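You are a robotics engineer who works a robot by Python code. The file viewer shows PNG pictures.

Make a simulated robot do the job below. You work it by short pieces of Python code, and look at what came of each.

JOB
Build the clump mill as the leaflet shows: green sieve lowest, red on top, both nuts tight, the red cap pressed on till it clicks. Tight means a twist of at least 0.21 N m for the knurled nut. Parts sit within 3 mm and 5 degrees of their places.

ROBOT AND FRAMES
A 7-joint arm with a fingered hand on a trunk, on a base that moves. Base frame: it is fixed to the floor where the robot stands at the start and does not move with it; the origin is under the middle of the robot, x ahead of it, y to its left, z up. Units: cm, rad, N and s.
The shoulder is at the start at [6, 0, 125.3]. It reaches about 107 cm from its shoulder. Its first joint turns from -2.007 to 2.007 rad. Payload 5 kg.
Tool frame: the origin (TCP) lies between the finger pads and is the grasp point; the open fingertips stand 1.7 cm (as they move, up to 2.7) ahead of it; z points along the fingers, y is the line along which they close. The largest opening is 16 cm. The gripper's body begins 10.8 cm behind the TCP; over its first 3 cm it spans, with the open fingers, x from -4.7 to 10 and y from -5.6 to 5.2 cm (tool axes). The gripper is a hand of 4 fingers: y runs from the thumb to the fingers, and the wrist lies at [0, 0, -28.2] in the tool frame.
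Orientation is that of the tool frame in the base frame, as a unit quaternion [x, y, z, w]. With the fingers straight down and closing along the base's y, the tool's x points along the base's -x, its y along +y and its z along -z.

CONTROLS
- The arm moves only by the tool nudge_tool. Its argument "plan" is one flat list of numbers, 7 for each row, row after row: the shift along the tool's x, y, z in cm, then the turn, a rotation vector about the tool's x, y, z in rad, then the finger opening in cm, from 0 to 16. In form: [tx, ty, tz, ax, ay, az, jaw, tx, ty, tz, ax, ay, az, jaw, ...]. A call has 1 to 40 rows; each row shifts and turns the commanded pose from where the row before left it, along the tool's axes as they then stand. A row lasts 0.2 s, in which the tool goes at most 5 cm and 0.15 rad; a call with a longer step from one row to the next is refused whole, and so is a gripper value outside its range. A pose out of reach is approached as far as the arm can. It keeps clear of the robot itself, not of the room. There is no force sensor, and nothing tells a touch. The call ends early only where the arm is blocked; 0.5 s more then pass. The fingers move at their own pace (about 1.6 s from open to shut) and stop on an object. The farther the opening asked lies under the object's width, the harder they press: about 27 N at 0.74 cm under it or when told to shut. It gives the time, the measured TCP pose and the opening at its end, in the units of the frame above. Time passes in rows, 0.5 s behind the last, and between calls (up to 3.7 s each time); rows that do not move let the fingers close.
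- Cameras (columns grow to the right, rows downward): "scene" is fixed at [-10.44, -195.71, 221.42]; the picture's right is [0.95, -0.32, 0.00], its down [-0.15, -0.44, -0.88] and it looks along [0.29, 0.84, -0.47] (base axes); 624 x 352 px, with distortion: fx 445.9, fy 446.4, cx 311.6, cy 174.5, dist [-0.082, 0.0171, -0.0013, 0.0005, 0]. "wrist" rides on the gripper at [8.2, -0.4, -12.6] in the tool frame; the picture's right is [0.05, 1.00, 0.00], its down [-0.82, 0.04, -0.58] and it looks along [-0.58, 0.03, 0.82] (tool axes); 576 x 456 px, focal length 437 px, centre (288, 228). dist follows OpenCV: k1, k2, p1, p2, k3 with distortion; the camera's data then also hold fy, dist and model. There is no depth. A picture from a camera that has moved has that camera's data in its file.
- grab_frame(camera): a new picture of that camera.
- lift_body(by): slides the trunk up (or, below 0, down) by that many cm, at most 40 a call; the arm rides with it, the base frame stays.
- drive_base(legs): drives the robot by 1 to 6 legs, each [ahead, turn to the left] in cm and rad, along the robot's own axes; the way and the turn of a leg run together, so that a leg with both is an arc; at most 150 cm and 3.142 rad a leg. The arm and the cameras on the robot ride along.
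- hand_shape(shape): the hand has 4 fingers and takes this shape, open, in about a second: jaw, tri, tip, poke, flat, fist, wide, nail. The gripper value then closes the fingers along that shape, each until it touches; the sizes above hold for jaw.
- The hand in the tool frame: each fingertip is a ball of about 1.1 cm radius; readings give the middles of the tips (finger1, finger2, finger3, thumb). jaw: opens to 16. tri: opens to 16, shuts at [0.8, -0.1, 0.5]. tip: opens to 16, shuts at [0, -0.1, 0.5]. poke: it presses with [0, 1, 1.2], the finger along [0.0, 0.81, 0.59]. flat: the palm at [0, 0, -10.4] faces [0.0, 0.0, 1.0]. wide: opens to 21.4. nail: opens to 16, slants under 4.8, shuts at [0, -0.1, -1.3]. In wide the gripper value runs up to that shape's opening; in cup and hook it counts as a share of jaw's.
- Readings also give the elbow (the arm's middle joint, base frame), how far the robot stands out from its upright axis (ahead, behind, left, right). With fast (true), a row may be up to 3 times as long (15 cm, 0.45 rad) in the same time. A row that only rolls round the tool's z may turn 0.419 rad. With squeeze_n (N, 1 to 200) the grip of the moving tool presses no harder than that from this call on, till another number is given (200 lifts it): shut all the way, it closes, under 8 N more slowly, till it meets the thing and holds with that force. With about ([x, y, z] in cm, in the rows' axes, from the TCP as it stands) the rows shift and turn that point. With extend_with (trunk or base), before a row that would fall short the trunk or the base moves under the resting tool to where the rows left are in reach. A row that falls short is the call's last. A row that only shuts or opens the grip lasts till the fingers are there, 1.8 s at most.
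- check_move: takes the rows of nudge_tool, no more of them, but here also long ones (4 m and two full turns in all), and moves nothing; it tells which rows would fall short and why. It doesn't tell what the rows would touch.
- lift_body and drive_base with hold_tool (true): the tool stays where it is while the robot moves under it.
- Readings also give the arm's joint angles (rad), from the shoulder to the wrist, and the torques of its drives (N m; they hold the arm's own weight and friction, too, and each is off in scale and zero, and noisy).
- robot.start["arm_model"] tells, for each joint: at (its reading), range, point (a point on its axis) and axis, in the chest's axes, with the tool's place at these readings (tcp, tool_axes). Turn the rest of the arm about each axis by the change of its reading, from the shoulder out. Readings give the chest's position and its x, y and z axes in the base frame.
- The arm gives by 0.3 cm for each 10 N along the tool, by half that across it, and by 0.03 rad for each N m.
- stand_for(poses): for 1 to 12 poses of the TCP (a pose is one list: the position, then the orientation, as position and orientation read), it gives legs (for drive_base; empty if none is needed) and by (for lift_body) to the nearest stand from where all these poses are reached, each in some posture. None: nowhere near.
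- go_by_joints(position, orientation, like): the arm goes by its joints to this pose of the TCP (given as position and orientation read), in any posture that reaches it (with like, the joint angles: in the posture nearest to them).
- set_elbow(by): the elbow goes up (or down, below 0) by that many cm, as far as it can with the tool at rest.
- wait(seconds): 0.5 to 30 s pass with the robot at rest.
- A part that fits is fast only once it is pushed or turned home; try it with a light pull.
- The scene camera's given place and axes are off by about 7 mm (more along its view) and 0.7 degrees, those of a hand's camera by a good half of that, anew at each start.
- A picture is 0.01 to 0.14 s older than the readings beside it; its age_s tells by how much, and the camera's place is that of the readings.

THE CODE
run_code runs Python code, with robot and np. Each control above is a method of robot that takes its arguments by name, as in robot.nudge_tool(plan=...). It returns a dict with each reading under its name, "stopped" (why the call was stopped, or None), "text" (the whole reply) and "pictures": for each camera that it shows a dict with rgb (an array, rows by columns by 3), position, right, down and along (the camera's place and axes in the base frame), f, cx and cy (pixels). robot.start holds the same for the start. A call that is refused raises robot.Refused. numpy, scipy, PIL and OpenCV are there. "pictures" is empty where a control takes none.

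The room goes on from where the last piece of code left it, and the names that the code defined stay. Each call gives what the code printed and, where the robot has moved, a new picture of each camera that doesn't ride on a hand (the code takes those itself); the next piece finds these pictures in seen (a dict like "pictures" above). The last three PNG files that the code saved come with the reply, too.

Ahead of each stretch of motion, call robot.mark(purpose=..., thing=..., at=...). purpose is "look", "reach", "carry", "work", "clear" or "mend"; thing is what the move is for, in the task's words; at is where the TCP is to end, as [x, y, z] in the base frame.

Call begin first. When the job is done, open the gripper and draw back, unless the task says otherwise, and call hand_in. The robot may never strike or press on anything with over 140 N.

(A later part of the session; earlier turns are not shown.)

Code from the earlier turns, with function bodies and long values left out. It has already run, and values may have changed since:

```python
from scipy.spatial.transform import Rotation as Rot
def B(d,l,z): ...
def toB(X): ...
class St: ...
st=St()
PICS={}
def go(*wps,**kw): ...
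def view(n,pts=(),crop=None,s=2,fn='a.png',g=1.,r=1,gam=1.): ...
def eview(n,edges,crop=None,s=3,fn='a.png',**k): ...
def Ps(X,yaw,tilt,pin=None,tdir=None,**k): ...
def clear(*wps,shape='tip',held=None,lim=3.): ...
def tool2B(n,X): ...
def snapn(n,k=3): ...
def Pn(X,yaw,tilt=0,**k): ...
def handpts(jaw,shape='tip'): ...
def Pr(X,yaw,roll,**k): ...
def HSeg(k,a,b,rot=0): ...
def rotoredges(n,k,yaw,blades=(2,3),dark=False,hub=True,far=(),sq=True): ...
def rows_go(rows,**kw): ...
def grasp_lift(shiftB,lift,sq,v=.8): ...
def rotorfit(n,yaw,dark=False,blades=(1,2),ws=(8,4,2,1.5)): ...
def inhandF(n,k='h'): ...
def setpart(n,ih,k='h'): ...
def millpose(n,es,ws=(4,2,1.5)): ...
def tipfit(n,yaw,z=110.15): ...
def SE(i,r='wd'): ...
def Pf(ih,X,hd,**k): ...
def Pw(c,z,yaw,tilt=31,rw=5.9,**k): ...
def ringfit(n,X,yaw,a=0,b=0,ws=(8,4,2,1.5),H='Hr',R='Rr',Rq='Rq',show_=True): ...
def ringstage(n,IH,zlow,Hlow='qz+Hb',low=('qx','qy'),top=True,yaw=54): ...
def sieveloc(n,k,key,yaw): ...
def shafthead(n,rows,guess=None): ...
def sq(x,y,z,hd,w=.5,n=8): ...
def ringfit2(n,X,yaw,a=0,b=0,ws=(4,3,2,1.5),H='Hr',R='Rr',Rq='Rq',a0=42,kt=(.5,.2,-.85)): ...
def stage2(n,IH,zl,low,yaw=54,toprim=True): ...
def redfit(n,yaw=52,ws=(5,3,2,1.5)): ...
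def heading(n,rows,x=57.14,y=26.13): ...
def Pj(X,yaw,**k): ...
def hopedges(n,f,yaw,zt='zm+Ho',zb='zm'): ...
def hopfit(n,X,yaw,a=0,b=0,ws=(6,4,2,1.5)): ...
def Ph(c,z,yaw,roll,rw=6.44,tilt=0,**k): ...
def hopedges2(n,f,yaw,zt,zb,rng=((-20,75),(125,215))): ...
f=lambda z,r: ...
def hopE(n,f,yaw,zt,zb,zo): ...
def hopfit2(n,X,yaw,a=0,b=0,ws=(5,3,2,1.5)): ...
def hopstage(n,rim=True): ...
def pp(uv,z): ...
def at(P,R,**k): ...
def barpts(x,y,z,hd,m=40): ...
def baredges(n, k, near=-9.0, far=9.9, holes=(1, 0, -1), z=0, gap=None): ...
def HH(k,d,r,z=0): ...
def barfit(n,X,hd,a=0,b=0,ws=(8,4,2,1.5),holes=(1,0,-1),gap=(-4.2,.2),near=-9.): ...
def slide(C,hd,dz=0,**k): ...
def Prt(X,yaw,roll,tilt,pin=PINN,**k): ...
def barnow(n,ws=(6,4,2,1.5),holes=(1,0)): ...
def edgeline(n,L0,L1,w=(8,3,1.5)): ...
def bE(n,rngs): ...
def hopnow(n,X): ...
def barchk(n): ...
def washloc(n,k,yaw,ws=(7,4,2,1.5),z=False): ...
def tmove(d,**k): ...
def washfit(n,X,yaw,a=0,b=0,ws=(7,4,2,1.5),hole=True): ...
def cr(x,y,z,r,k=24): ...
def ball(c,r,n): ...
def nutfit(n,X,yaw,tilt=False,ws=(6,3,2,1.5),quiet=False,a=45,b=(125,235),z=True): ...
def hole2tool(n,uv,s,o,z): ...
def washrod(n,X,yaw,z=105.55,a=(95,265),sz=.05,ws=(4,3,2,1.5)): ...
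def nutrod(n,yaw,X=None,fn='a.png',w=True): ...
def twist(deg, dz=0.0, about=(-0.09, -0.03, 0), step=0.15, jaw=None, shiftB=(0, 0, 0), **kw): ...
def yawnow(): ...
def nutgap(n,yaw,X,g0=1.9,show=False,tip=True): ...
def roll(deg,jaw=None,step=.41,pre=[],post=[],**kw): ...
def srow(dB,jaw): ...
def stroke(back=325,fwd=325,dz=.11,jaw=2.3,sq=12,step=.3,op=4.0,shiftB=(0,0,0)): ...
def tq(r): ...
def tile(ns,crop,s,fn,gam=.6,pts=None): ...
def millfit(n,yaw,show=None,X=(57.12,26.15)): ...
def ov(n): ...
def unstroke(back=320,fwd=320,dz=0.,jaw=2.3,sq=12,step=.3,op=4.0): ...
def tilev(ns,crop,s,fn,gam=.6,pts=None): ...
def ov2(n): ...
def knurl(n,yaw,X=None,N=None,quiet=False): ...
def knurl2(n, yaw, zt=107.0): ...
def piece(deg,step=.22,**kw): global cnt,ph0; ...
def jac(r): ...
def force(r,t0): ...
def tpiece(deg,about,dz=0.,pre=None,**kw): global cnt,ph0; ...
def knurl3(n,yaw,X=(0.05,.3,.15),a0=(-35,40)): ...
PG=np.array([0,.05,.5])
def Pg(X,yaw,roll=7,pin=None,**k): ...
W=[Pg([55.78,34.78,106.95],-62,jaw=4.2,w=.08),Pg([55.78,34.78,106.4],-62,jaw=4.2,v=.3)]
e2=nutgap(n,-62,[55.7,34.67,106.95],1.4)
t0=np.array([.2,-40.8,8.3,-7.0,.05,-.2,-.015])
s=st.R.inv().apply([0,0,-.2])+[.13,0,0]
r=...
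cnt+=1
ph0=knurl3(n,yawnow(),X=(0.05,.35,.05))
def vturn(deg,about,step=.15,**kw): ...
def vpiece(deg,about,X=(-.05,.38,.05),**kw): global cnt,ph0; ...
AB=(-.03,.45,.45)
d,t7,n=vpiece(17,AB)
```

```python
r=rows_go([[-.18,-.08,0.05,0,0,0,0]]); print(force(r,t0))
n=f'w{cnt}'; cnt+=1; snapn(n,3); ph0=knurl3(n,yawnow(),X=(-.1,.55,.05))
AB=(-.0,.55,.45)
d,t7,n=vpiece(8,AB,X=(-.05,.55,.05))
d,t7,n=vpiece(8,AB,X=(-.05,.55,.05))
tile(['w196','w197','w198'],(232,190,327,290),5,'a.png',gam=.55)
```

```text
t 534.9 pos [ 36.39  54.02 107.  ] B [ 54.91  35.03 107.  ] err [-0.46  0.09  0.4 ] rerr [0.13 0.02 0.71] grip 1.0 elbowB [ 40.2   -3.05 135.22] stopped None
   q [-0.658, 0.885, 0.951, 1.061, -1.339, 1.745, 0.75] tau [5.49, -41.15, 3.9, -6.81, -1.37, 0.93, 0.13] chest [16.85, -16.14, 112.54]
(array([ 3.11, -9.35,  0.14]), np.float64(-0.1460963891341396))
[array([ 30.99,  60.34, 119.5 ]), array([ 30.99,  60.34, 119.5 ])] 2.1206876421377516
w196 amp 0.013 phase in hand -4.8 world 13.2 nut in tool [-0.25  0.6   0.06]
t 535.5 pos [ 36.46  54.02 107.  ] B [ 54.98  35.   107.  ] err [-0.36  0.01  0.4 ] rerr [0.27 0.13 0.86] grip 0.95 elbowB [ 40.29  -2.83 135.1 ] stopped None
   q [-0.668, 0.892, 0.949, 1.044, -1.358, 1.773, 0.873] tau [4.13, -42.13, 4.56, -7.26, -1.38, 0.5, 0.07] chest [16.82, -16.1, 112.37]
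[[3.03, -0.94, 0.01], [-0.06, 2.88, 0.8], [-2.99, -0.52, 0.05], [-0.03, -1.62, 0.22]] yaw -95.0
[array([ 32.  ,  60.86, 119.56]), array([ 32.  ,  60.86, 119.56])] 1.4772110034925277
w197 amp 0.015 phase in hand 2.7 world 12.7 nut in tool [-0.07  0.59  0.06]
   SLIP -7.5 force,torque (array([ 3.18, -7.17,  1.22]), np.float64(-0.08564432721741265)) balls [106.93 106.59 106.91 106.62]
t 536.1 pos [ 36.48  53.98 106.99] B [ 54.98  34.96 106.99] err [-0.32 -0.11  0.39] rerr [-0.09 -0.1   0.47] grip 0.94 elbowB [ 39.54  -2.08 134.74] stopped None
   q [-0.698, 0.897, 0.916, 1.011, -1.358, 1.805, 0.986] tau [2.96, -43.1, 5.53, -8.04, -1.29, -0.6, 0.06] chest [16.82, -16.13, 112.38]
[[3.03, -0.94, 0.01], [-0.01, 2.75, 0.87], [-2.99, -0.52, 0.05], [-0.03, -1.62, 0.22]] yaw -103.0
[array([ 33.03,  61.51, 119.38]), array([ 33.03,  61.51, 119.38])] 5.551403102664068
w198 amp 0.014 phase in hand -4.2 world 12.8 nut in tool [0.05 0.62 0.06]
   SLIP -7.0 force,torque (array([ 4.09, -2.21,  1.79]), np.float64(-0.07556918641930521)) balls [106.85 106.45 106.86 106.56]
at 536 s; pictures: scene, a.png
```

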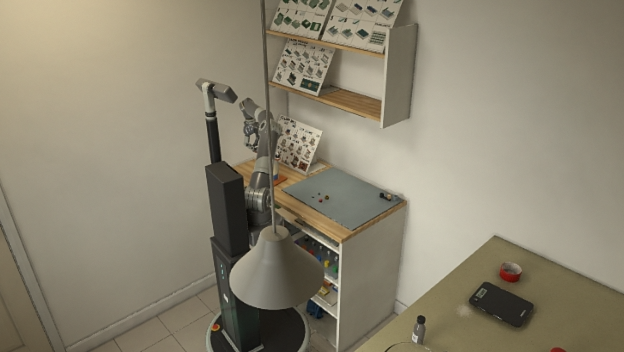

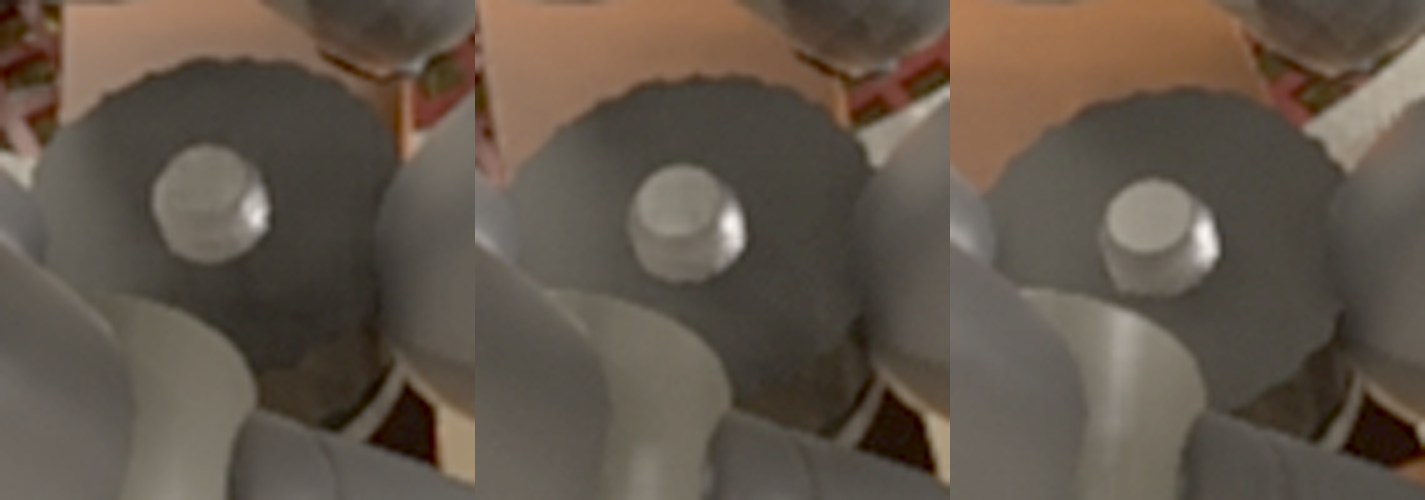

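```python
ra=st.r; dn=st.R.inv().apply([0,0,-1.])
r=rows_go([[*(dn*.4),0,0,0,0],[*(dn*.4),0,0,0,0]]); print(r['fingertips']); 
t1=np.array(tq(ra)); print('change of force',force(r,t1),'total',force(r,t0))
n=f'w{cnt}'; cnt+=1; snapn(n,2); print('balls',tool2B(n,np.array(r['fingertips']))[:,2])
tile(['w198',n],(200,150,360,320),4,'a.png',gam=.6)
```

```text
t 536.8 pos [ 36.57  53.85 106.77] B [ 55.01  34.8  106.77] err [-0.23 -0.24  0.97] rerr [ 0.4  -0.21  0.5 ] grip 0.93 elbowB [ 39.75  -2.27 134.41] stopped None
   q [-0.693, 0.897, 0.918, 1.023, -1.354, 1.791, 1.0] tau [3.45, -33.43, 3.04, -5.54, -1.13, -0.41, 0.08] chest [16.77, -16.32, 112.51]
[[3.03, -0.94, 0.01], [-0.06, 2.88, 0.82], [-2.99, -0.52, 0.05], [-0.03, -1.62, 0.22]]
change of force (array([  0.93,  -0.22, -12.32]), np.float64(-0.02015472094558847)) total (array([  5.05,  -2.39, -10.56]), np.float64(-0.0957349244915452))
[array([ 33.04,  61.45, 119.25]), array([ 33.04,  61.45, 119.25])] 3.9759431855100713
balls [106.67 106.33 106.65 106.36]
at 537 s; pictures: scene, a.png
```

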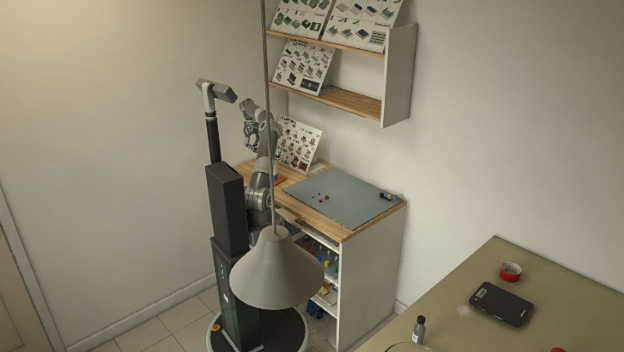

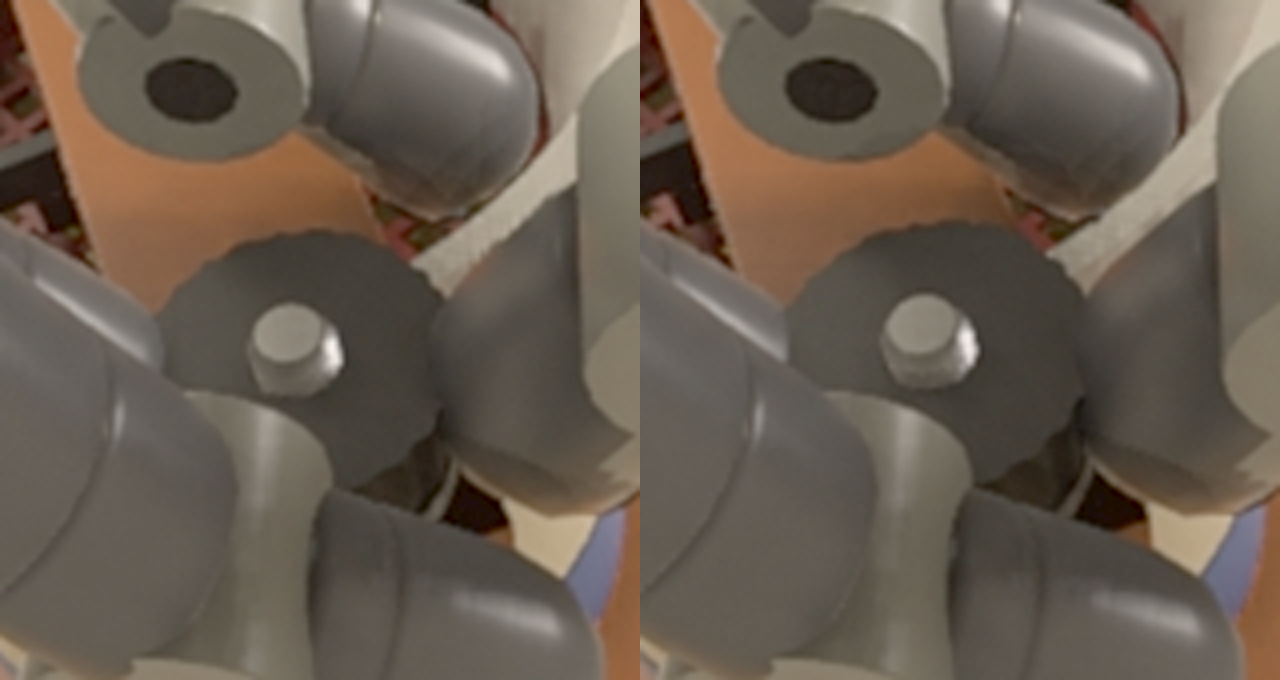

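```python
r=rows_go([[*(-dn*.33),0,0,0,0],[*(-dn*.33),0,0,0,0]]); print(force(r,t0))
n=f'w{cnt}'; cnt+=1; snapn(n,2); ph0=knurl3(n,yawnow(),X=(0.05,.6,-.05))
AB=(0.0,.6,.45)
def twq(r,c=AB):
    F,T=force(r,t0); Ft=st.R.inv().apply(B(*F)); return round(-T-(c[0]*Ft[1]-c[1]*Ft[0])/100,3),Ft.round(1)
for i in range(4):
    r=vturn(1.2,AB); print('   twist about the nut, side force in tool',twq(r))
n=f'w{cnt}'; cnt+=1; snapn(n,2); ph=knurl3(n,yawnow(),X=(0.05,.6,-.05))
```

```text
t 537.3 pos [ 36.63  53.92 106.91] B [ 55.09  34.84 106.91] err [-0.17 -0.17  0.45] rerr [ 0.08 -0.08  0.32] grip 0.94 elbowB [ 39.75  -2.27 134.41] stopped None
   q [-0.696, 0.895, 0.915, 1.016, -1.353, 1.799, 0.993] tau [2.96, -40.97, 4.56, -8.14, -1.47, -0.58, 0.05] chest [16.83, -16.15, 112.38]
(array([ 4.82, -2.44, -0.33]), np.float64(-0.06549012784567901))
[array([ 33.14,  61.33, 119.28]), array([ 33.14,  61.33, 119.28])] 3.692184200373619
w200 amp 0.012 phase in hand -4.0 world 13.0 nut in tool [ 0.08  0.63 -0.05]
t 537.8 pos [ 36.62  53.94 106.91] B [ 55.09  34.86 106.91] err [-0.18 -0.16  0.45] rerr [0.13 0.26 0.22] grip 0.94 elbowB [ 39.66  -2.05 134.66] stopped None
   q [-0.7, 0.897, 0.909, 1.009, -1.351, 1.805, 1.007] tau [1.99, -40.61, 5.02, -7.76, -1.08, -0.52, 0.09] chest [16.84, -16.17, 112.39]
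[[3.03, -0.94, 0.01], [-0.02, 2.81, 0.85], [-2.99, -0.52, 0.05], [-0.03, -1.62, 0.22]] yaw -104.2
   twist about the nut, side force in tool (np.float64(0.102), array([-0.7,  3.8,  1.3]))
t 538.3 pos [ 36.63  53.96 106.93] B [ 55.11  34.88 106.93] err [-0.17 -0.15  0.47] rerr [0.01 0.25 0.76] grip 0.89 elbowB [ 39.62  -1.99 134.75] stopped None
   q [-0.703, 0.899, 0.908, 1.002, -1.349, 1.81, 1.014] tau [1.73, -41.92, 5.59, -7.95, -0.97, -0.53, 0.13] chest [16.85, -16.15, 112.39]
[[3.03, -0.94, 0.01], [-0.02, 2.81, 0.85], [-2.99, -0.52, 0.05], [-0.03, -1.62, 0.22]] yaw -105.4
   twist about the nut, side force in tool (np.float64(0.143), array([-0.5,  3.5, -0.3]))
t 538.9 pos [ 36.65  53.97 106.95] B [ 55.13  34.88 106.95] err [-0.15 -0.16  0.49] rerr [0.43 0.12 0.52] grip 0.85 elbowB [ 39.6   -2.12 134.62] stopped None
   q [-0.703, 0.897, 0.904, 1.005, -1.349, 1.805, 1.045] tau [2.67, -40.8, 5.35, -7.74, -1.24, -0.55, 0.12] chest [16.86, -16.19, 112.4]
[[3.03, -0.94, 0.01], [-0.02, 2.81, 0.85], [-2.99, -0.52, 0.05], [0.04, -1.77, 0.27]] yaw -106.6
   twist about the nut, side force in tool (np.float64(0.131), array([-0.8,  4.4,  1.1]))
t 539.3 pos [ 36.56  53.97 106.95] B [ 55.05  34.92 106.95] err [-0.23 -0.17  0.49] rerr [ 0.17 -0.06  0.89] grip 0.85 elbowB [ 39.7   -1.9  134.44] stopped None
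   q [-0.712, 0.897, 0.897, 0.998, -1.353, 1.813, 1.056] tau [2.13, -40.66, 4.82, -8.01, -1.4, -0.57, 0.09] chest [16.82, -16.16, 112.4]
[[3.03, -0.94, 0.01], [-0.02, 2.81, 0.85], [-2.99, -0.52, 0.05], [0.04, -1.77, 0.27]] yaw -107.8
   twist about the nut, side force in tool (np.float64(0.103), array([-0.5,  4.7,  1.1]))
[array([ 33.64,  61.68, 119.37]), array([ 33.64,  61.68, 119.37])] 0.8601960993339831
w201 amp 0.015 phase in hand 1.4 world 13.6 nut in tool [ 0.08  0.57 -0.05]
at 539 s; pictures: scene
```

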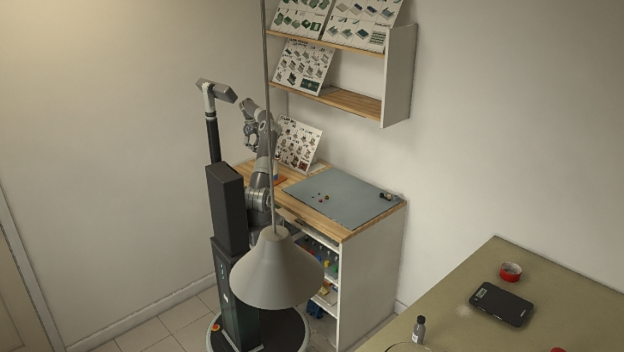

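```python
robot.mark(purpose="work",thing="tighten the second knurled nut with three pads",at=[float(x) for x in st.p])
r=rows_go([[0,0,0,0,0,0,4.2]])
PC=np.array([1.1,.15,.5])
W=[Pg([55.78,34.78,106.35],-72,pin=PC,jaw=4.2,v=.4,w=.13)]
clear(*W,shape='jaw')
r=go(*W); print(r['fingertips'],force(r,t0))
n=f'w{cnt}'; cnt+=1; snapn(n,2); e2=nutgap(n,-72,[55.7,34.67,107.0],1.4)
print('ball heights',tool2B(n,np.array(r['fingertips']))[:,2])
eview(n,e2,crop=(170,130,410,370),s=4,fn='a.png',gam=.7)
```

```text
t 540.8 pos [ 36.73  53.95 106.83] B [ 55.2   34.83 106.83] err [-0.06 -0.19  0.37] rerr [ 0.22 -0.21  0.16] grip 4.24 elbowB [ 39.42  -1.66 134.72] stopped None
   q [-0.712, 0.901, 0.894, 0.995, -1.353, 1.813, 1.061] tau [0.19, -43.15, 6.55, -7.71, -0.33, -0.22, -0.02] chest [16.87, -16.14, 112.4]
5 rows, reach 72.2 {'rodL': (1.5, 0), 'pan': (0.7, 4)} every row is in reach

t 542.2 pos [ 37.78  53.03 107.24] B [ 55.79  33.57 107.24] err [-0.08 -0.14  0.41] rerr [ 0.4  -0.31  0.25] grip 4.23 elbowB [ 40.67  -5.36 135.8 ] stopped None
   q [-0.581, 0.86, 1.0, 1.133, -1.323, 1.691, 0.524] tau [0.1, -39.17, 8.42, -7.62, -0.13, -0.35, -0.01] chest [16.86, -16.12, 112.33]
[[3.01, 3.09, 0.62], [-0.04, 3.16, 0.65], [-3.03, 3.13, 0.64], [-0.01, -3.51, 0.52]] (array([ 0.77,  0.7 , -0.91]), np.float64(-0.005043432960954971))
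[array([ 30.92,  57.7 , 119.73]), array([ 30.92,  57.7 , 119.73])] 4.728090480831709
w202 axis 55.64 34.77 top 107.13 top over washer 1.453 in tool [1.26 0.17 0.18]
ball heights [107.07 107.05 107.06 106.32]
at 542 s; pictures: scene, a.png
```

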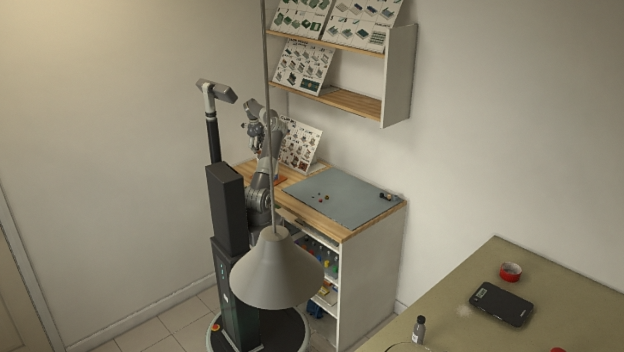

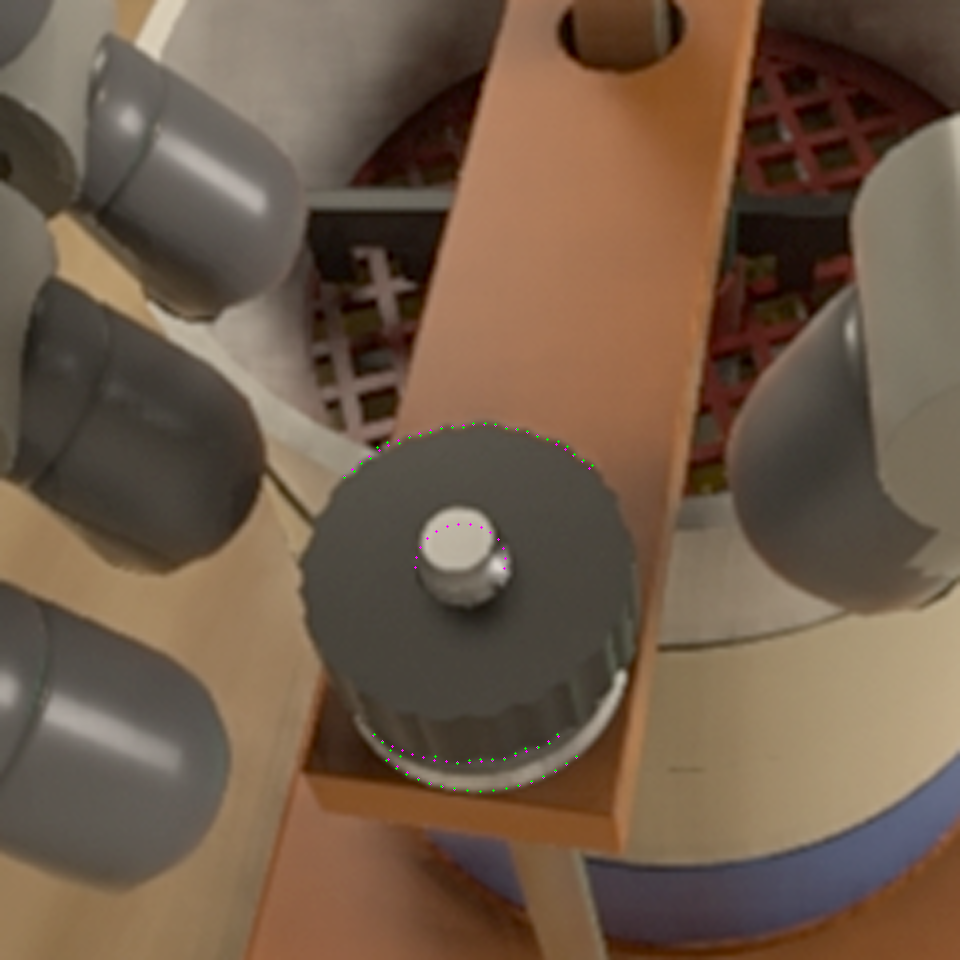

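```python
t0=np.array([.1,-39.9,8.3,-7.3,-.05,-.28,-.01])
s=st.R.inv().apply([0,0,-.18])+[.05,0,0]
r=rows_go([[*s,0,0,0,4.2]]+[[0,0,0,0,0,0,0]]*8,squeeze_n=200); print(r['fingertips'],force(r,t0))
n=f'w{cnt}'; cnt+=1; snapn(n,2); ph0=knurl3(n,yawnow(),X=(1.1,.3,.1),a0=(-30,25))
print('ball heights',tool2B(n,np.array(r['fingertips']))[:,2], twq(r,(1.1,.3,.45)))
view(n,[],crop=(170,130,410,370),s=4,fn='a.png',gam=.7)
```

```text
t 545.0 pos [ 37.44  52.61 107.19] B [ 55.31  33.32 107.19] err [-0.38 -0.6   0.54] rerr [0.33 0.09 0.37] grip 0.48 elbowB [ 40.78  -5.43 135.96] stopped None
   q [-0.574, 0.859, 1.007, 1.147, -1.314, 1.686, 0.527] tau [3.68, -37.26, 5.25, -8.86, -2.98, -3.31, 0.01] chest [16.77, -16.38, 112.36]
[[2.97, -0.96, -0.17], [-0.04, 2.31, 0.64], [-3.03, -0.09, -0.01], [-0.02, -1.08, 0.11]] (array([12.21,  6.87, -6.59]), np.float64(-0.02015178116976308))
[array([ 30.47,  57.3 , 119.59]), array([ 30.47,  57.3 , 119.59])] 5.110635203460039
w203 amp 0.017 phase in hand -2.5 world 0.5 nut in tool [ 1.05 -0.15  0.04]
ball heights [107.23 106.81 107.15 106.92] (np.float64(-0.113), array([ 2.8, 12.8,  8.2]))
at 545 s; pictures: scene, a.png
```

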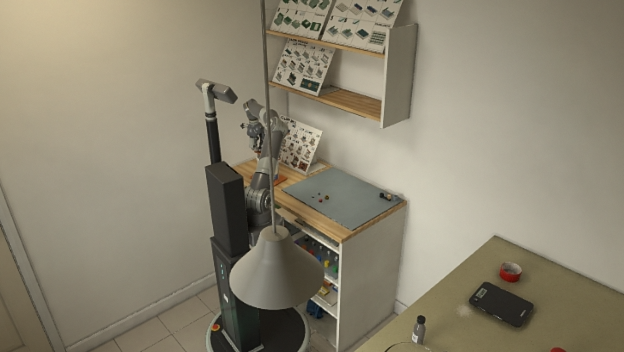

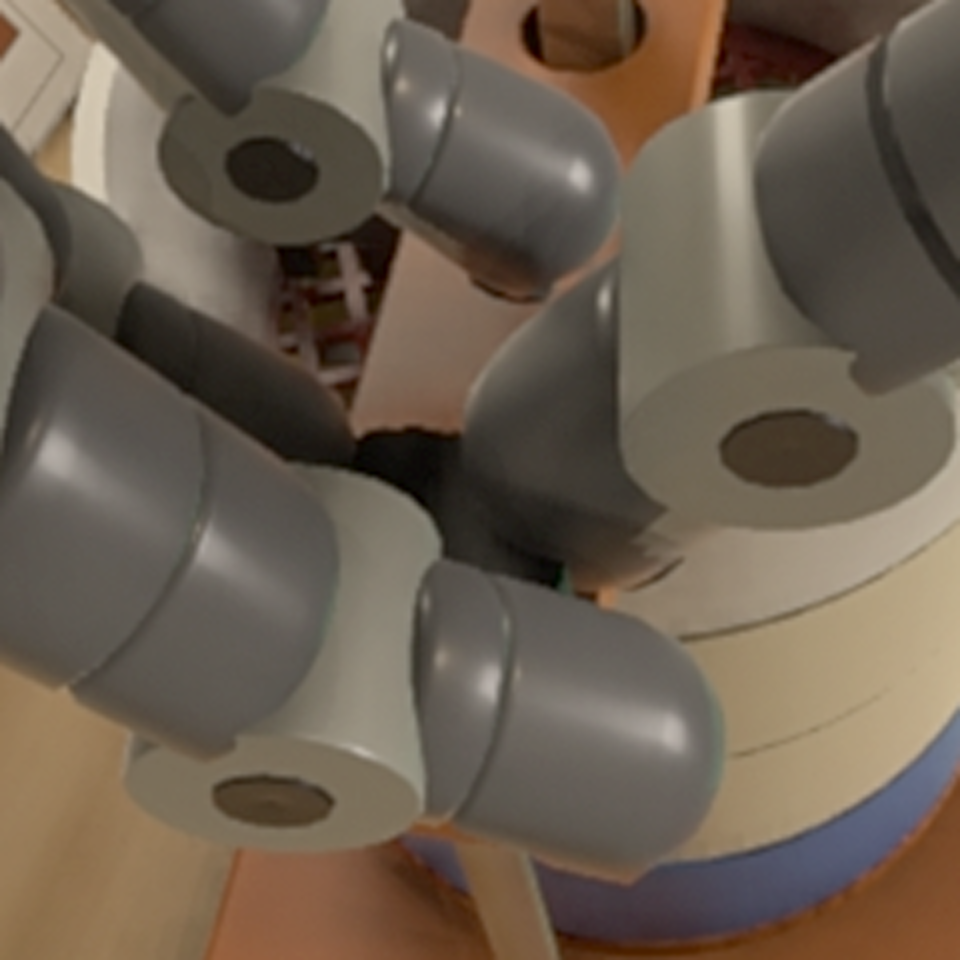

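```python
r=rows_go([[0,0,-.25,0,0,0,4.2],[0,0,0,0,0,0,4.2]]); print(r['fingertips'],force(r,t0))
n=f'w{cnt}'; cnt+=1; snapn(n,2); view(n,ov2(n),s=2,fn='a.png',gam=.7)
for k,p in PICS.items():
    if 'tips' in p and int(k[1:])<135 and (abs(p['tips'][0][1]-12.35)>.4) : print(k,p['tips'][:,1:].round(1).tolist())
```

```text
t 545.9 pos [ 37.68  52.9  107.35] B [ 55.65  33.49 107.35] err [-0.12 -0.29  0.45] rerr [ 0.18 -0.23  0.5 ] grip 1.69 elbowB [ 40.62  -5.32 135.94] stopped None
   q [-0.581, 0.86, 1.0, 1.133, -1.318, 1.693, 0.517] tau [2.7, -38.37, 5.32, -7.79, -1.83, -0.74, -0.03] chest [16.92, -16.2, 112.13]
[[3.01, -0.69, -0.42], [-0.05, 3.02, 0.76], [-3.07, 0.86, 0.27], [-0.06, -1.87, 0.26]] (array([ 5.66, -1.63, -2.73]), np.float64(0.020159458645970844))
[array([ 30.7 ,  57.83, 119.78]), array([ 30.7 ,  57.83, 119.78])] 5.346140960038986
w8 [[9.8, 0.3], [2.0, 0.6], [9.8, 0.3], [-2.1, 0.4]]
w9 [[9.8, 0.3], [2.0, 0.6], [9.4, 0.5], [-2.1, 0.4]]
w10 [[9.8, 0.4], [2.0, 0.6], [9.4, 0.5], [-2.0, 0.3]]
w14 [[11.2, -0.5], [1.0, 0.6], [11.1, -0.5], [-1.6, 0.3]]
w15 [[9.5, 0.4], [1.0, 0.6], [9.5, 0.4], [-1.5, 0.3]]
w16 [[9.5, 0.4], [1.0, 0.6], [9.5, 0.4], [-1.5, 0.3]]
w17 [[9.5, 0.4], [1.0, 0.6], [9.5, 0.4], [-1.5, 0.3]]
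w18 [[9.5, 0.4], [1.0, 0.6], [9.5, 0.4], [-1.5, 0.3]]
w19 [[9.5, 0.4], [1.0, 0.6], [9.5, 0.4], [-1.5, 0.3]]
w20 [[9.5, 0.4], [1.0, 0.6], [9.5, 0.4], [-1.5, 0.3]]
w26 [[11.7, -0.9], [2.2, 0.7], [11.8, -0.9], [-2.1, 0.5]]
w31 [[9.7, 0.4], [1.9, -1.2], [9.6, 0.3], [-2.4, -1.3]]
w32 [[9.5, 0.4], [1.8, -1.1], [9.6, 0.4], [-2.4, -1.3]]
w33 [[9.5, 0.4], [1.8, -1.1], [9.6, 0.4], [-2.4, -1.3]]
w34 [[9.5, 0.4], [1.8, -1.1], [9.6, 0.4], [-2.4, -1.3]]
w35 [[9.5, 0.4], [1.8, -1.2], [9.6, 0.4], [-2.4, -1.3]]
w39 [[9.9, 0.4], [2.0, -1.2], [9.7, 0.3], [-2.4, -1.3]]
w40 [[9.9, 0.4], [2.0, -1.2], [9.5, 0.4], [-2.4, -1.3]]
w41 [[9.9, 0.4], [2.0, -1.2], [9.5, 0.4], [-2.4, -1.3]]
w42 [[9.9, 0.4], [2.0, -1.2], [9.5, 0.4], [-2.4, -1.3]]
w43 [[9.9, 0.4], [2.0, -1.2], [9.5, 0.4], [-2.4, -1.3]]
w47 [[10.2, 0.2], [0.9, 0.6], [10.2, 0.2], [-1.6, 0.2]]
w48 [[10.2, 0.2], [0.9, 0.6], [10.2, 0.2], [-1.6, 0.2]]
w49 [[10.3, 0.2], [0.9, 0.6], [10.2, 0.2], [-1.6, 0.2]]
w50 [[10.3, 0.2], [0.9, 0.6], [10.2, 0.2], [-1.6, 0.2]]
w54 [[10.4, 0.0], [2.0, -1.2], [10.0, 0.3], [-2.5, -1.5]]
w55 [[10.2, 0.2], [1.8, -1.2], [9.6, 0.4], [-2.5, -1.2]]
w56 [[10.2, 0.2], [1.8, -1.2], [9.6, 0.4], [-2.5, -1.2]]
w57 [[10.2, 0.2], [1.8, -1.2], [9.6, 0.4], [-2.5, -1.2]]
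w58 [[10.2, 0.2], [1.8, -1.2], [9.6, 0.4], [-2.5, -1.2]]
w59 [[10.2, 0.2], [1.8, -1.2], [9.6, 0.4], [-2.5, -1.2]]
w63 [[9.8, 0.3], [1.8, -1.2], [9.7, 0.4], [-2.5, -1.4]]
w64 [[9.4, 0.5], [1.8, -1.2], [9.4, 0.3], [-2.5, -1.4]]
w65 [[9.4, 0.5], [1.8, -1.2], [9.4, 0.3], [-2.5, -1.4]]
w66 [[9.4, 0.5], [1.8, -1.2], [9.4, 0.3], [-2.5, -1.4]]
w67 [[9.4, 0.5], [1.8, -1.2], [9.4, 0.3], [-2.5, -1.4]]
w68 [[9.4, 0.5], [1.8, -1.2], [9.4, 0.3], [-2.5, -1.4]]
w70 [[11.8, -1.0], [3.2, 0.6], [12.5, -1.4], [-3.5, 0.5]]
w72 [[10.4, 0.2], [1.0, 0.6], [10.1, 0.2], [-1.5, 0.3]]
w73 [[9.6, 0.4], [1.0, 0.6], [9.3, 0.4], [-1.5, 0.3]]
w74 [[9.6, 0.4], [1.0, 0.6], [9.3, 0.4], [-1.5, 0.3]]
w75 [[9.6, 0.5], [1.0, 0.6], [9.3, 0.4], [-1.5, 0.3]]
w79 [[10.4, 0.0], [1.9, -1.3], [10.4, 0.2], [-2.5, -1.4]]
w80 [[9.4, 0.6], [1.8, -1.2], [10.5, 0.1], [-2.4, -1.4]]
w81 [[9.4, 0.6], [1.8, -1.2], [10.5, 0.1], [-2.4, -1.4]]
w82 [[9.4, 0.6], [1.8, -1.2], [10.5, 0.1], [-2.4, -1.4]]
w83 [[9.4, 0.6], [1.8, -1.2], [10.5, 0.1], [-2.4, -1.4]]
w84 [[9.4, 0.6], [1.8, -1.2], [10.5, 0.1], [-2.4, -1.4]]
w85 [[9.4, 0.6], [1.8, -1.2], [10.5, 0.1], [-2.4, -1.4]]
w89 [[9.7, 0.3], [1.9, -1.2], [9.9, 0.3], [-2.5, -1.4]]
w90 [[9.4, 0.5], [1.9, -1.2], [9.8, 0.4], [-2.5, -1.4]]
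w91 [[9.4, 0.5], [1.9, -1.2], [9.8, 0.4], [-2.5, -1.4]]
w92 [[9.4, 0.5], [1.9, -1.2], [9.8, 0.4], [-2.5, -1.4]]
w93 [[9.4, 0.5], [1.9, -1.3], [9.6, 0.4], [-2.5, -1.4]]
w95 [[9.1, 0.6], [9.1, 0.6], [9.1, 0.7], [-9.3, 0.3]]
w96 [[9.1, 0.6], [9.1, 0.6], [9.1, 0.7], [-9.3, 0.3]]
w97 [[7.1, 0.8], [7.7, 0.7], [6.5, 0.8], [-8.3, 0.4]]
w98 [[7.1, 0.8], [7.7, 0.7], [6.5, 0.8], [-8.3, 0.4]]
w99 [[2.7, 0.6], [2.8, 0.7], [2.7, 0.6], [-2.9, 0.4]]
w100 [[2.7, 0.6], [2.8, 0.7], [2.7, 0.6], [-2.9, 0.4]]
w101 [[0.6, 0.5], [1.0, 0.6], [0.5, 0.6], [-1.4, 0.3]]
w102 [[0.6, 0.5], [1.0, 0.6], [0.5, 0.6], [-1.4, 0.2]]
w103 [[0.6, 0.5], [1.0, 0.6], [0.3, 0.5], [-1.4, 0.2]]
w104 [[0.6, 0.5], [1.0, 0.6], [0.3, 0.5], [-1.4, 0.2]]
w105 [[0.6, 0.5], [1.0, 0.6], [0.3, 0.5], [-1.4, 0.2]]
w106 [[2.3, 0.6], [2.2, 0.5], [2.3, 0.6], [-2.5, 0.4]]
w109 [[11.0, -0.3], [2.0, -1.0], [10.9, -0.2], [-2.5, -1.3]]
w112 [[9.8, 0.3], [2.0, -1.2], [10.1, 0.3], [-2.6, -1.4]]
w114 [[9.6, 0.4], [2.1, -1.2], [9.7, 0.4], [-2.7, -1.4]]
w115 [[9.6, 0.4], [2.1, -1.2], [9.4, 0.5], [-2.6, -1.4]]
w116 [[9.6, 0.4], [2.1, -1.2], [9.4, 0.5], [-2.6, -1.4]]
w117 [[9.6, 0.4], [2.1, -1.2], [9.4, 0.5], [-2.6, -1.4]]
w118 [[9.6, 0.4], [2.1, -1.2], [9.4, 0.5], [-2.6, -1.4]]
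w119 [[9.6, 0.4], [2.1, -1.2], [9.4, 0.5], [-2.6, -1.4]]
w120 [[11.8, -0.8], [2.8, -1.2], [11.8, -0.9], [-3.0, -1.4]]
w123 [[10.7, -0.1], [1.7, -1.2], [10.3, 0.0], [-2.5, -1.4]]
w124 [[11.0, -0.2], [1.7, -1.2], [10.2, 0.2], [-2.5, -1.4]]
w125 [[11.0, -0.2], [1.7, -1.2], [10.2, 0.2], [-2.5, -1.4]]
w126 [[11.0, -0.2], [1.7, -1.2], [10.2, 0.2], [-2.5, -1.4]]
w130 [[10.3, 0.0], [1.7, -1.2], [10.3, 0.0], [-2.4, -1.3]]
w131 [[9.9, 0.3], [1.7, -1.2], [10.0, 0.2], [-2.4, -1.3]]
w132 [[9.9, 0.3], [1.7, -1.2], [10.0, 0.2], [-2.4, -1.3]]
w133 [[9.9, 0.3], [1.7, -1.2], [10.0, 0.2], [-2.4, -1.3]]
at 546 s; pictures: scene, a.png
```

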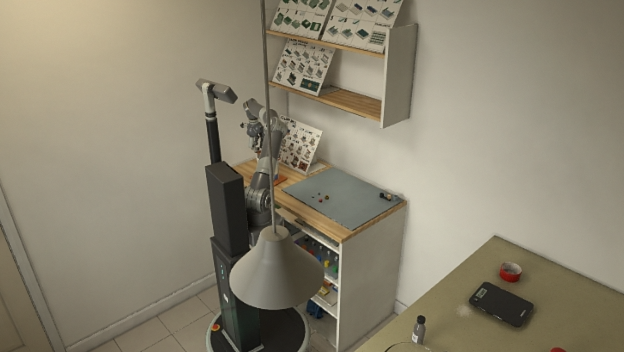

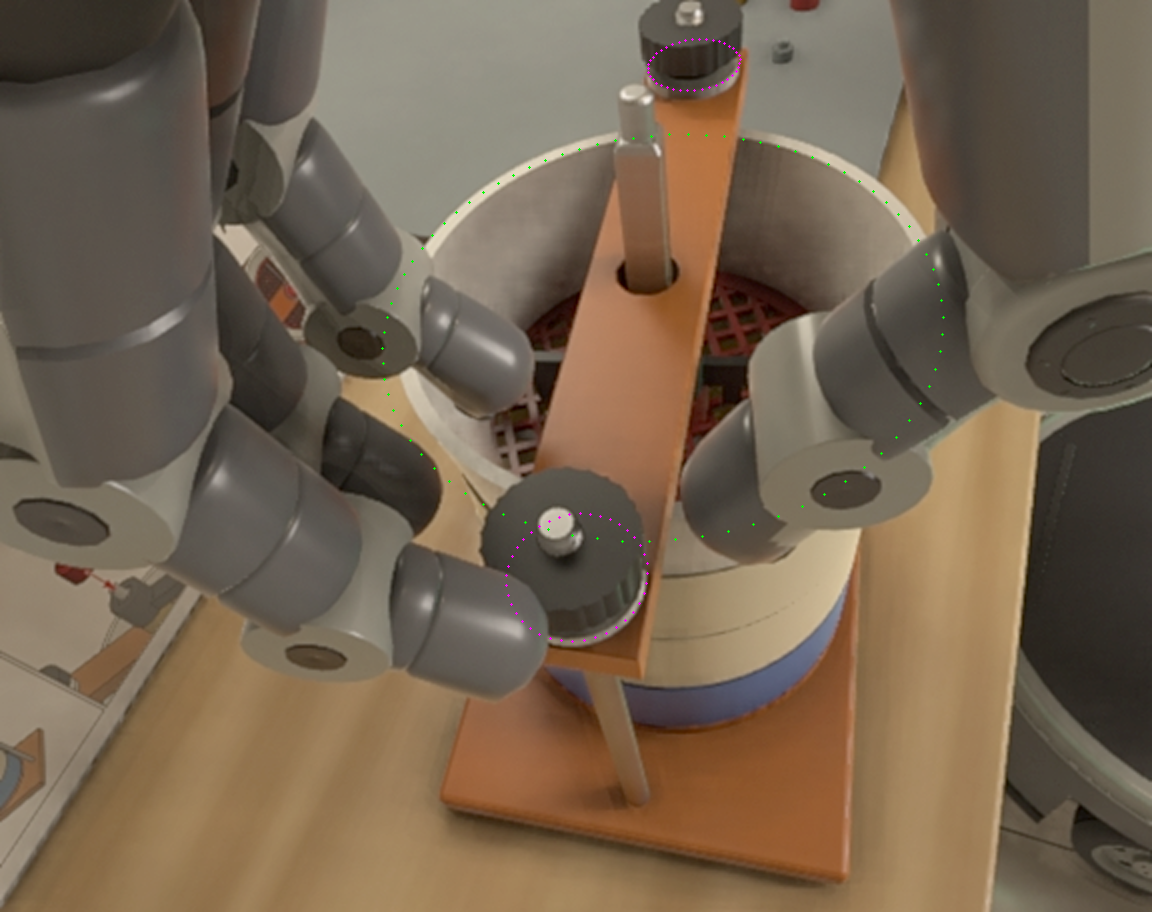

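```python
YW=-72; ex=np.array([np.cos(np.radians(YW+180)),np.sin(np.radians(YW+180)),0]); ey=np.array([np.cos(np.radians(YW+90)),np.sin(np.radians(YW+90)),0])
TH=np.array([0,-3.4,.45]); NC=np.array([55.78,34.78,106.25])   # commanded-frame nut centre at mid knurl
def rep(r,k=3):
    F,T=force(r,t0); Rt=Rot.from_quat(r['orientation']); tip=toB(np.array(r['position'])+Rt.apply(r['fingertips'][k]))
    print('   F x,y,z',np.round([F@ex,F@ey,F[2]],1),'tau7',tq(r)[6],'tip',r['fingertips'][k],'tip rel nut',np.round([(tip-[55.7,34.7,0])@ex,(tip-[55.7,34.7,0])@ey,tip[2]],2))
r=go(Pg(NC-2.85*ey-.25*ex,YW,pin=TH,jaw=4.2,v=.5)); print(r['fingertips']); rep(r)
t0=(t0+np.array(tq(r)))/2 if np.abs(np.array(tq(r))-t0)[4:6].max()<.3 else t0
n=f'w{cnt}'; cnt+=1; snapn(n,2); e2=nutgap(n,YW,[55.7,34.67,107.0],1.4)
eview(n,e2,crop=(170,130,410,370),s=4,fn='a.png',gam=.7)
```

```text
t 547.2 pos [ 37.78  54.13 107.41] B [ 56.23  34.58 107.41] err [-0.02 -0.13  0.3 ] rerr [ 0.18 -0.23  0.5 ] grip 4.19 elbowB [ 40.55  -4.01 135.15] stopped None
   q [-0.62, 0.88, 0.977, 1.07, -1.33, 1.719, 0.49] tau [0.73, -41.7, 7.84, -7.18, -0.26, -0.43, 0.0] chest [16.93, -16.19, 112.13]
[[3.02, 3.23, 0.55], [-0.02, 3.25, 0.55], [-3.08, 3.1, 0.68], [-0.07, -3.39, 0.38]]
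   F x,y,z [-0.5  0.5  1.1] tau7 0.0 tip [-0.07, -3.39, 0.38] tip rel nut [ -0.38  -2.85 106.6 ]
[array([ 30.75,  58.79, 119.8 ]), array([ 30.75,  58.79, 119.8 ])] 1.557772650666017
w205 axis 55.67 34.79 top 107.03 top over washer 1.452 in tool [ 0.39 -0.49  0.31]
at 547 s; pictures: scene, a.png
```

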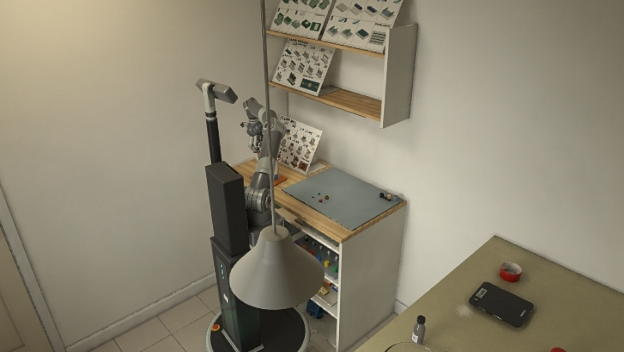

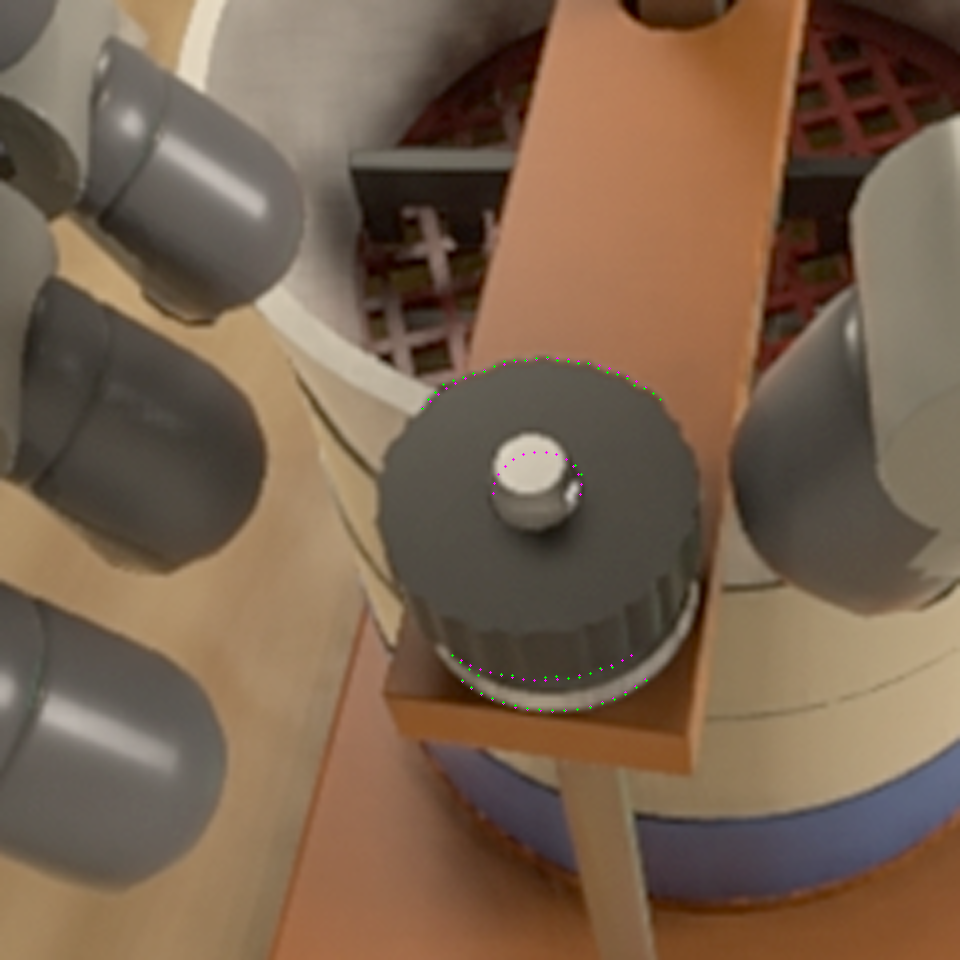

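```python
t0=np.array([.3,-41.2,7.9,-7.2,-.12,-.33,-.01])
r=go(dict(p=st.p+B(*(1.2*ey+.1*ex)),v=.4)); rep(r)
n=f'w{cnt}'; cnt+=1; snapn(n,2); knurl3(n,YW,X=(.3,-1.1,.4),a0=(-20,45))
for i in range(2):
    r=go(dict(p=st.p+B(*(.3*ex)),v=.3)); rep(r)
n=f'w{cnt}'; cnt+=1; snapn(n,2); knurl3(n,YW,X=(0,-1.1,.4),a0=(-20,45))
tile([f'w{cnt-2}',n],(230,170,410,350),4,'a.png',gam=.6)
```

```text
t 548.4 pos [ 38.35  54.82 107.5 ] B [ 57.03  34.98 107.5 ] err [-0.29 -0.31  0.39] rerr [0.06 0.08 0.41] grip 4.52 elbowB [ 40.72  -3.32 134.31] stopped None
   q [-0.644, 0.901, 0.956, 1.011, -1.335, 1.745, 0.447] tau [1.96, -40.94, 5.32, -8.94, -2.07, -2.16, 0.02] chest [16.89, -16.25, 112.13]
   F x,y,z [ 1.   8.4 -1.8] tau7 0.02 tip [0.07, -3.86, 0.49] tip rel nut [ -0.1   -2.42 106.54]
[array([ 31.5 ,  59.51, 119.93]), array([ 31.5 ,  59.51, 119.93])] 5.426079485461338
w206 amp 0.013 phase in hand -4.8 world 13.2 nut in tool [ 0.25 -1.35  0.37]
t 549.1 pos [ 38.21  54.9  107.48] B [ 56.93  35.11 107.48] err [-0.23 -0.46  0.37] rerr [-0.34  0.01  0.49] grip 4.36 elbowB [ 40.99  -3.21 134.12] stopped None
   q [-0.642, 0.915, 0.981, 1.004, -1.365, 1.763, 0.447] tau [1.86, -42.24, 6.26, -9.17, -2.63, -3.19, 0.03] chest [16.81, -16.32, 112.3]
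   F x,y,z [ 3.4 11.7 -1.4] tau7 0.03 tip [-0.02, -3.66, 0.47] tip rel nut [ -0.05  -2.28 106.58]
t 549.8 pos [ 37.67  55.   107.42] B [ 56.48  35.42 107.42] err [-0.57 -0.58  0.31] rerr [-0.34  0.01  0.49] grip 4.22 elbowB [ 40.9   -2.93 134.03] stopped None
   q [-0.653, 0.918, 0.977, 0.993, -1.367, 1.766, 0.447] tau [4.31, -43.21, 5.42, -9.91, -3.48, -3.27, -0.03] chest [16.77, -16.32, 112.29]
   F x,y,z [ 0.6 13.2 -0. ] tau7 -0.03 tip [0.02, -3.53, 0.37] tip rel nut [  0.43  -2.5  106.64]
[array([ 30.92,  59.72, 119.9 ]), array([ 30.92,  59.72, 119.9 ])] 6.178094795727746
w207 amp 0.004 phase in hand -0.8 world 2.2 nut in tool [-0.38 -1.12  0.4 ]
at 550 s; pictures: scene, a.png
```

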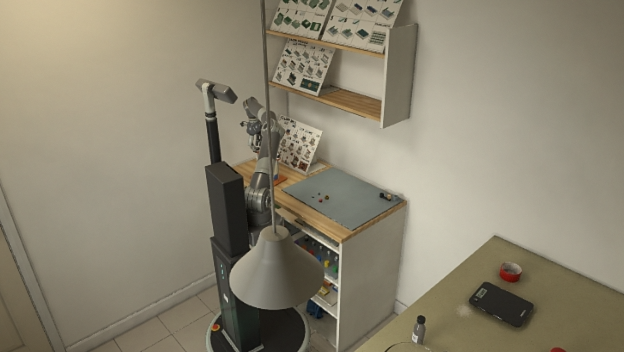

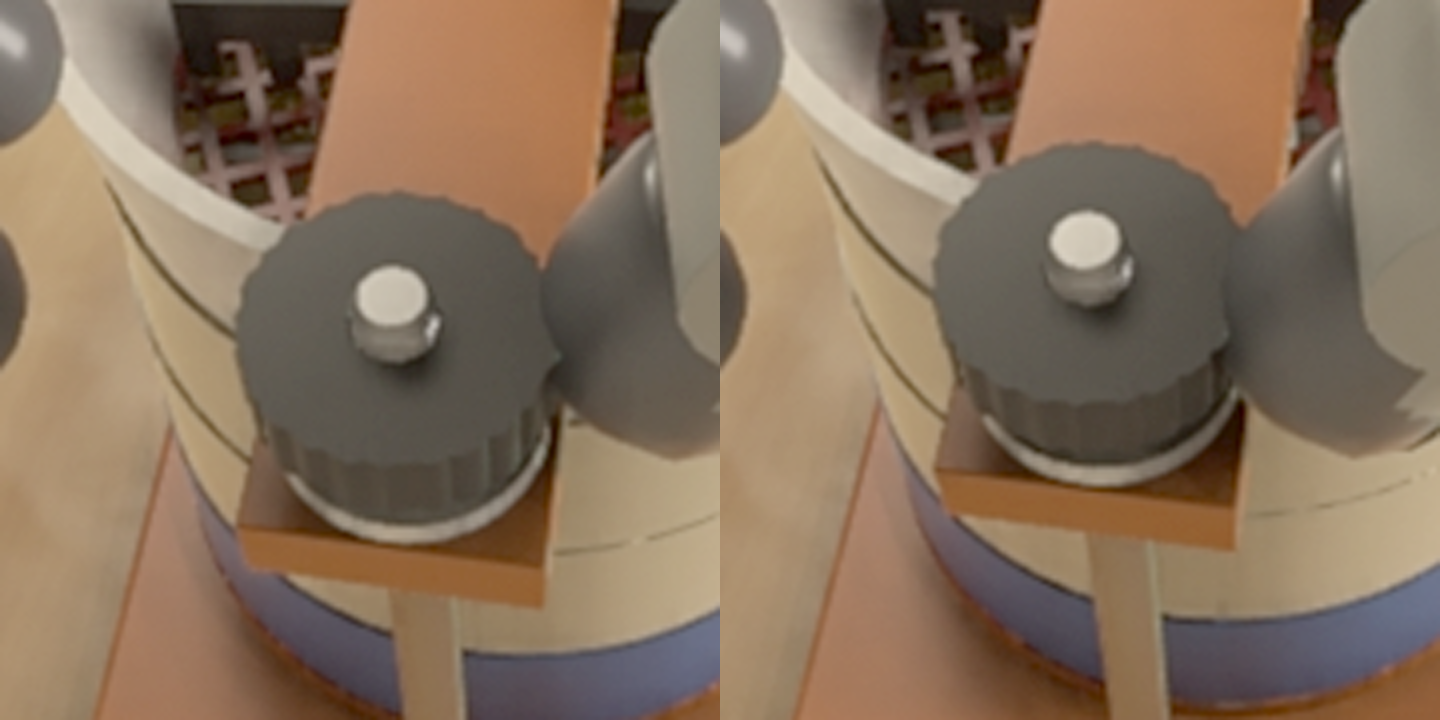

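```python
ra=robot.wait(seconds=.5); st.r=ra; rep(ra); ta=np.array(tq(ra))
r=go(dict(p=st.p+B(0,0,-.45),v=.45)); rep(r); print('   change',force(r,ta)[0].round(1),'tau2',tq(r)[1]-ta[1])
for i in range(2):
    r=robot.wait(seconds=.5); st.r=r; rep(r); print('   t',r['time'],'change',force(r,ta)[0].round(1),'tau2',tq(r)[1]-ta[1])
n=f'w{cnt}'; cnt+=1; snapn(n,2)
tile([f'w{cnt-2}',n],(230,170,410,350),4,'a.png',gam=.6)
```

```text
F x,y,z [ 0.9 13.6 -0.1] tau7 0.02 tip [-0.03, -3.32, 0.43] tip rel nut [  0.38  -2.28 106.58]
t 550.8 pos [ 37.62  55.19 107.2 ] B [ 56.51  35.61 107.2 ] err [-0.62 -0.39  0.54] rerr [-0.15  0.17  0.51] grip 4.17 elbowB [ 40.75  -2.91 133.98] stopped None
   q [-0.653, 0.922, 0.977, 0.998, -1.363, 1.758, 0.454] tau [5.7, -40.58, 3.1, -9.81, -4.11, -3.34, -0.11] chest [16.82, -16.25, 112.32]
   F x,y,z [-1.1 15.1 -3.7] tau7 -0.11 tip [-0.03, -3.32, 0.43] tip rel nut [  0.56  -2.2  106.38]
   change [ 2.1 -1.5 -3.4] tau2 3.1000000000000014
   F x,y,z [-1.4 15.3 -3.9] tau7 -0.05 tip [-0.03, -3.32, 0.43] tip rel nut [  0.56  -2.21 106.4 ]
   t 551.3 change [ 2.4 -1.7 -3.6] tau2 3.450000000000003
   F x,y,z [-1.7 15.  -4.7] tau7 -0.05 tip [0.0, -3.42, 0.47] tip rel nut [  0.58  -2.28 106.36]
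   t 551.8 change [ 2.1 -2.  -4.5] tau2 3.8100000000000023
[array([ 30.68,  59.87, 119.65]), array([ 30.68,  59.87, 119.65])] 0.802239431042885
at 552 s; pictures: scene, a.png
```

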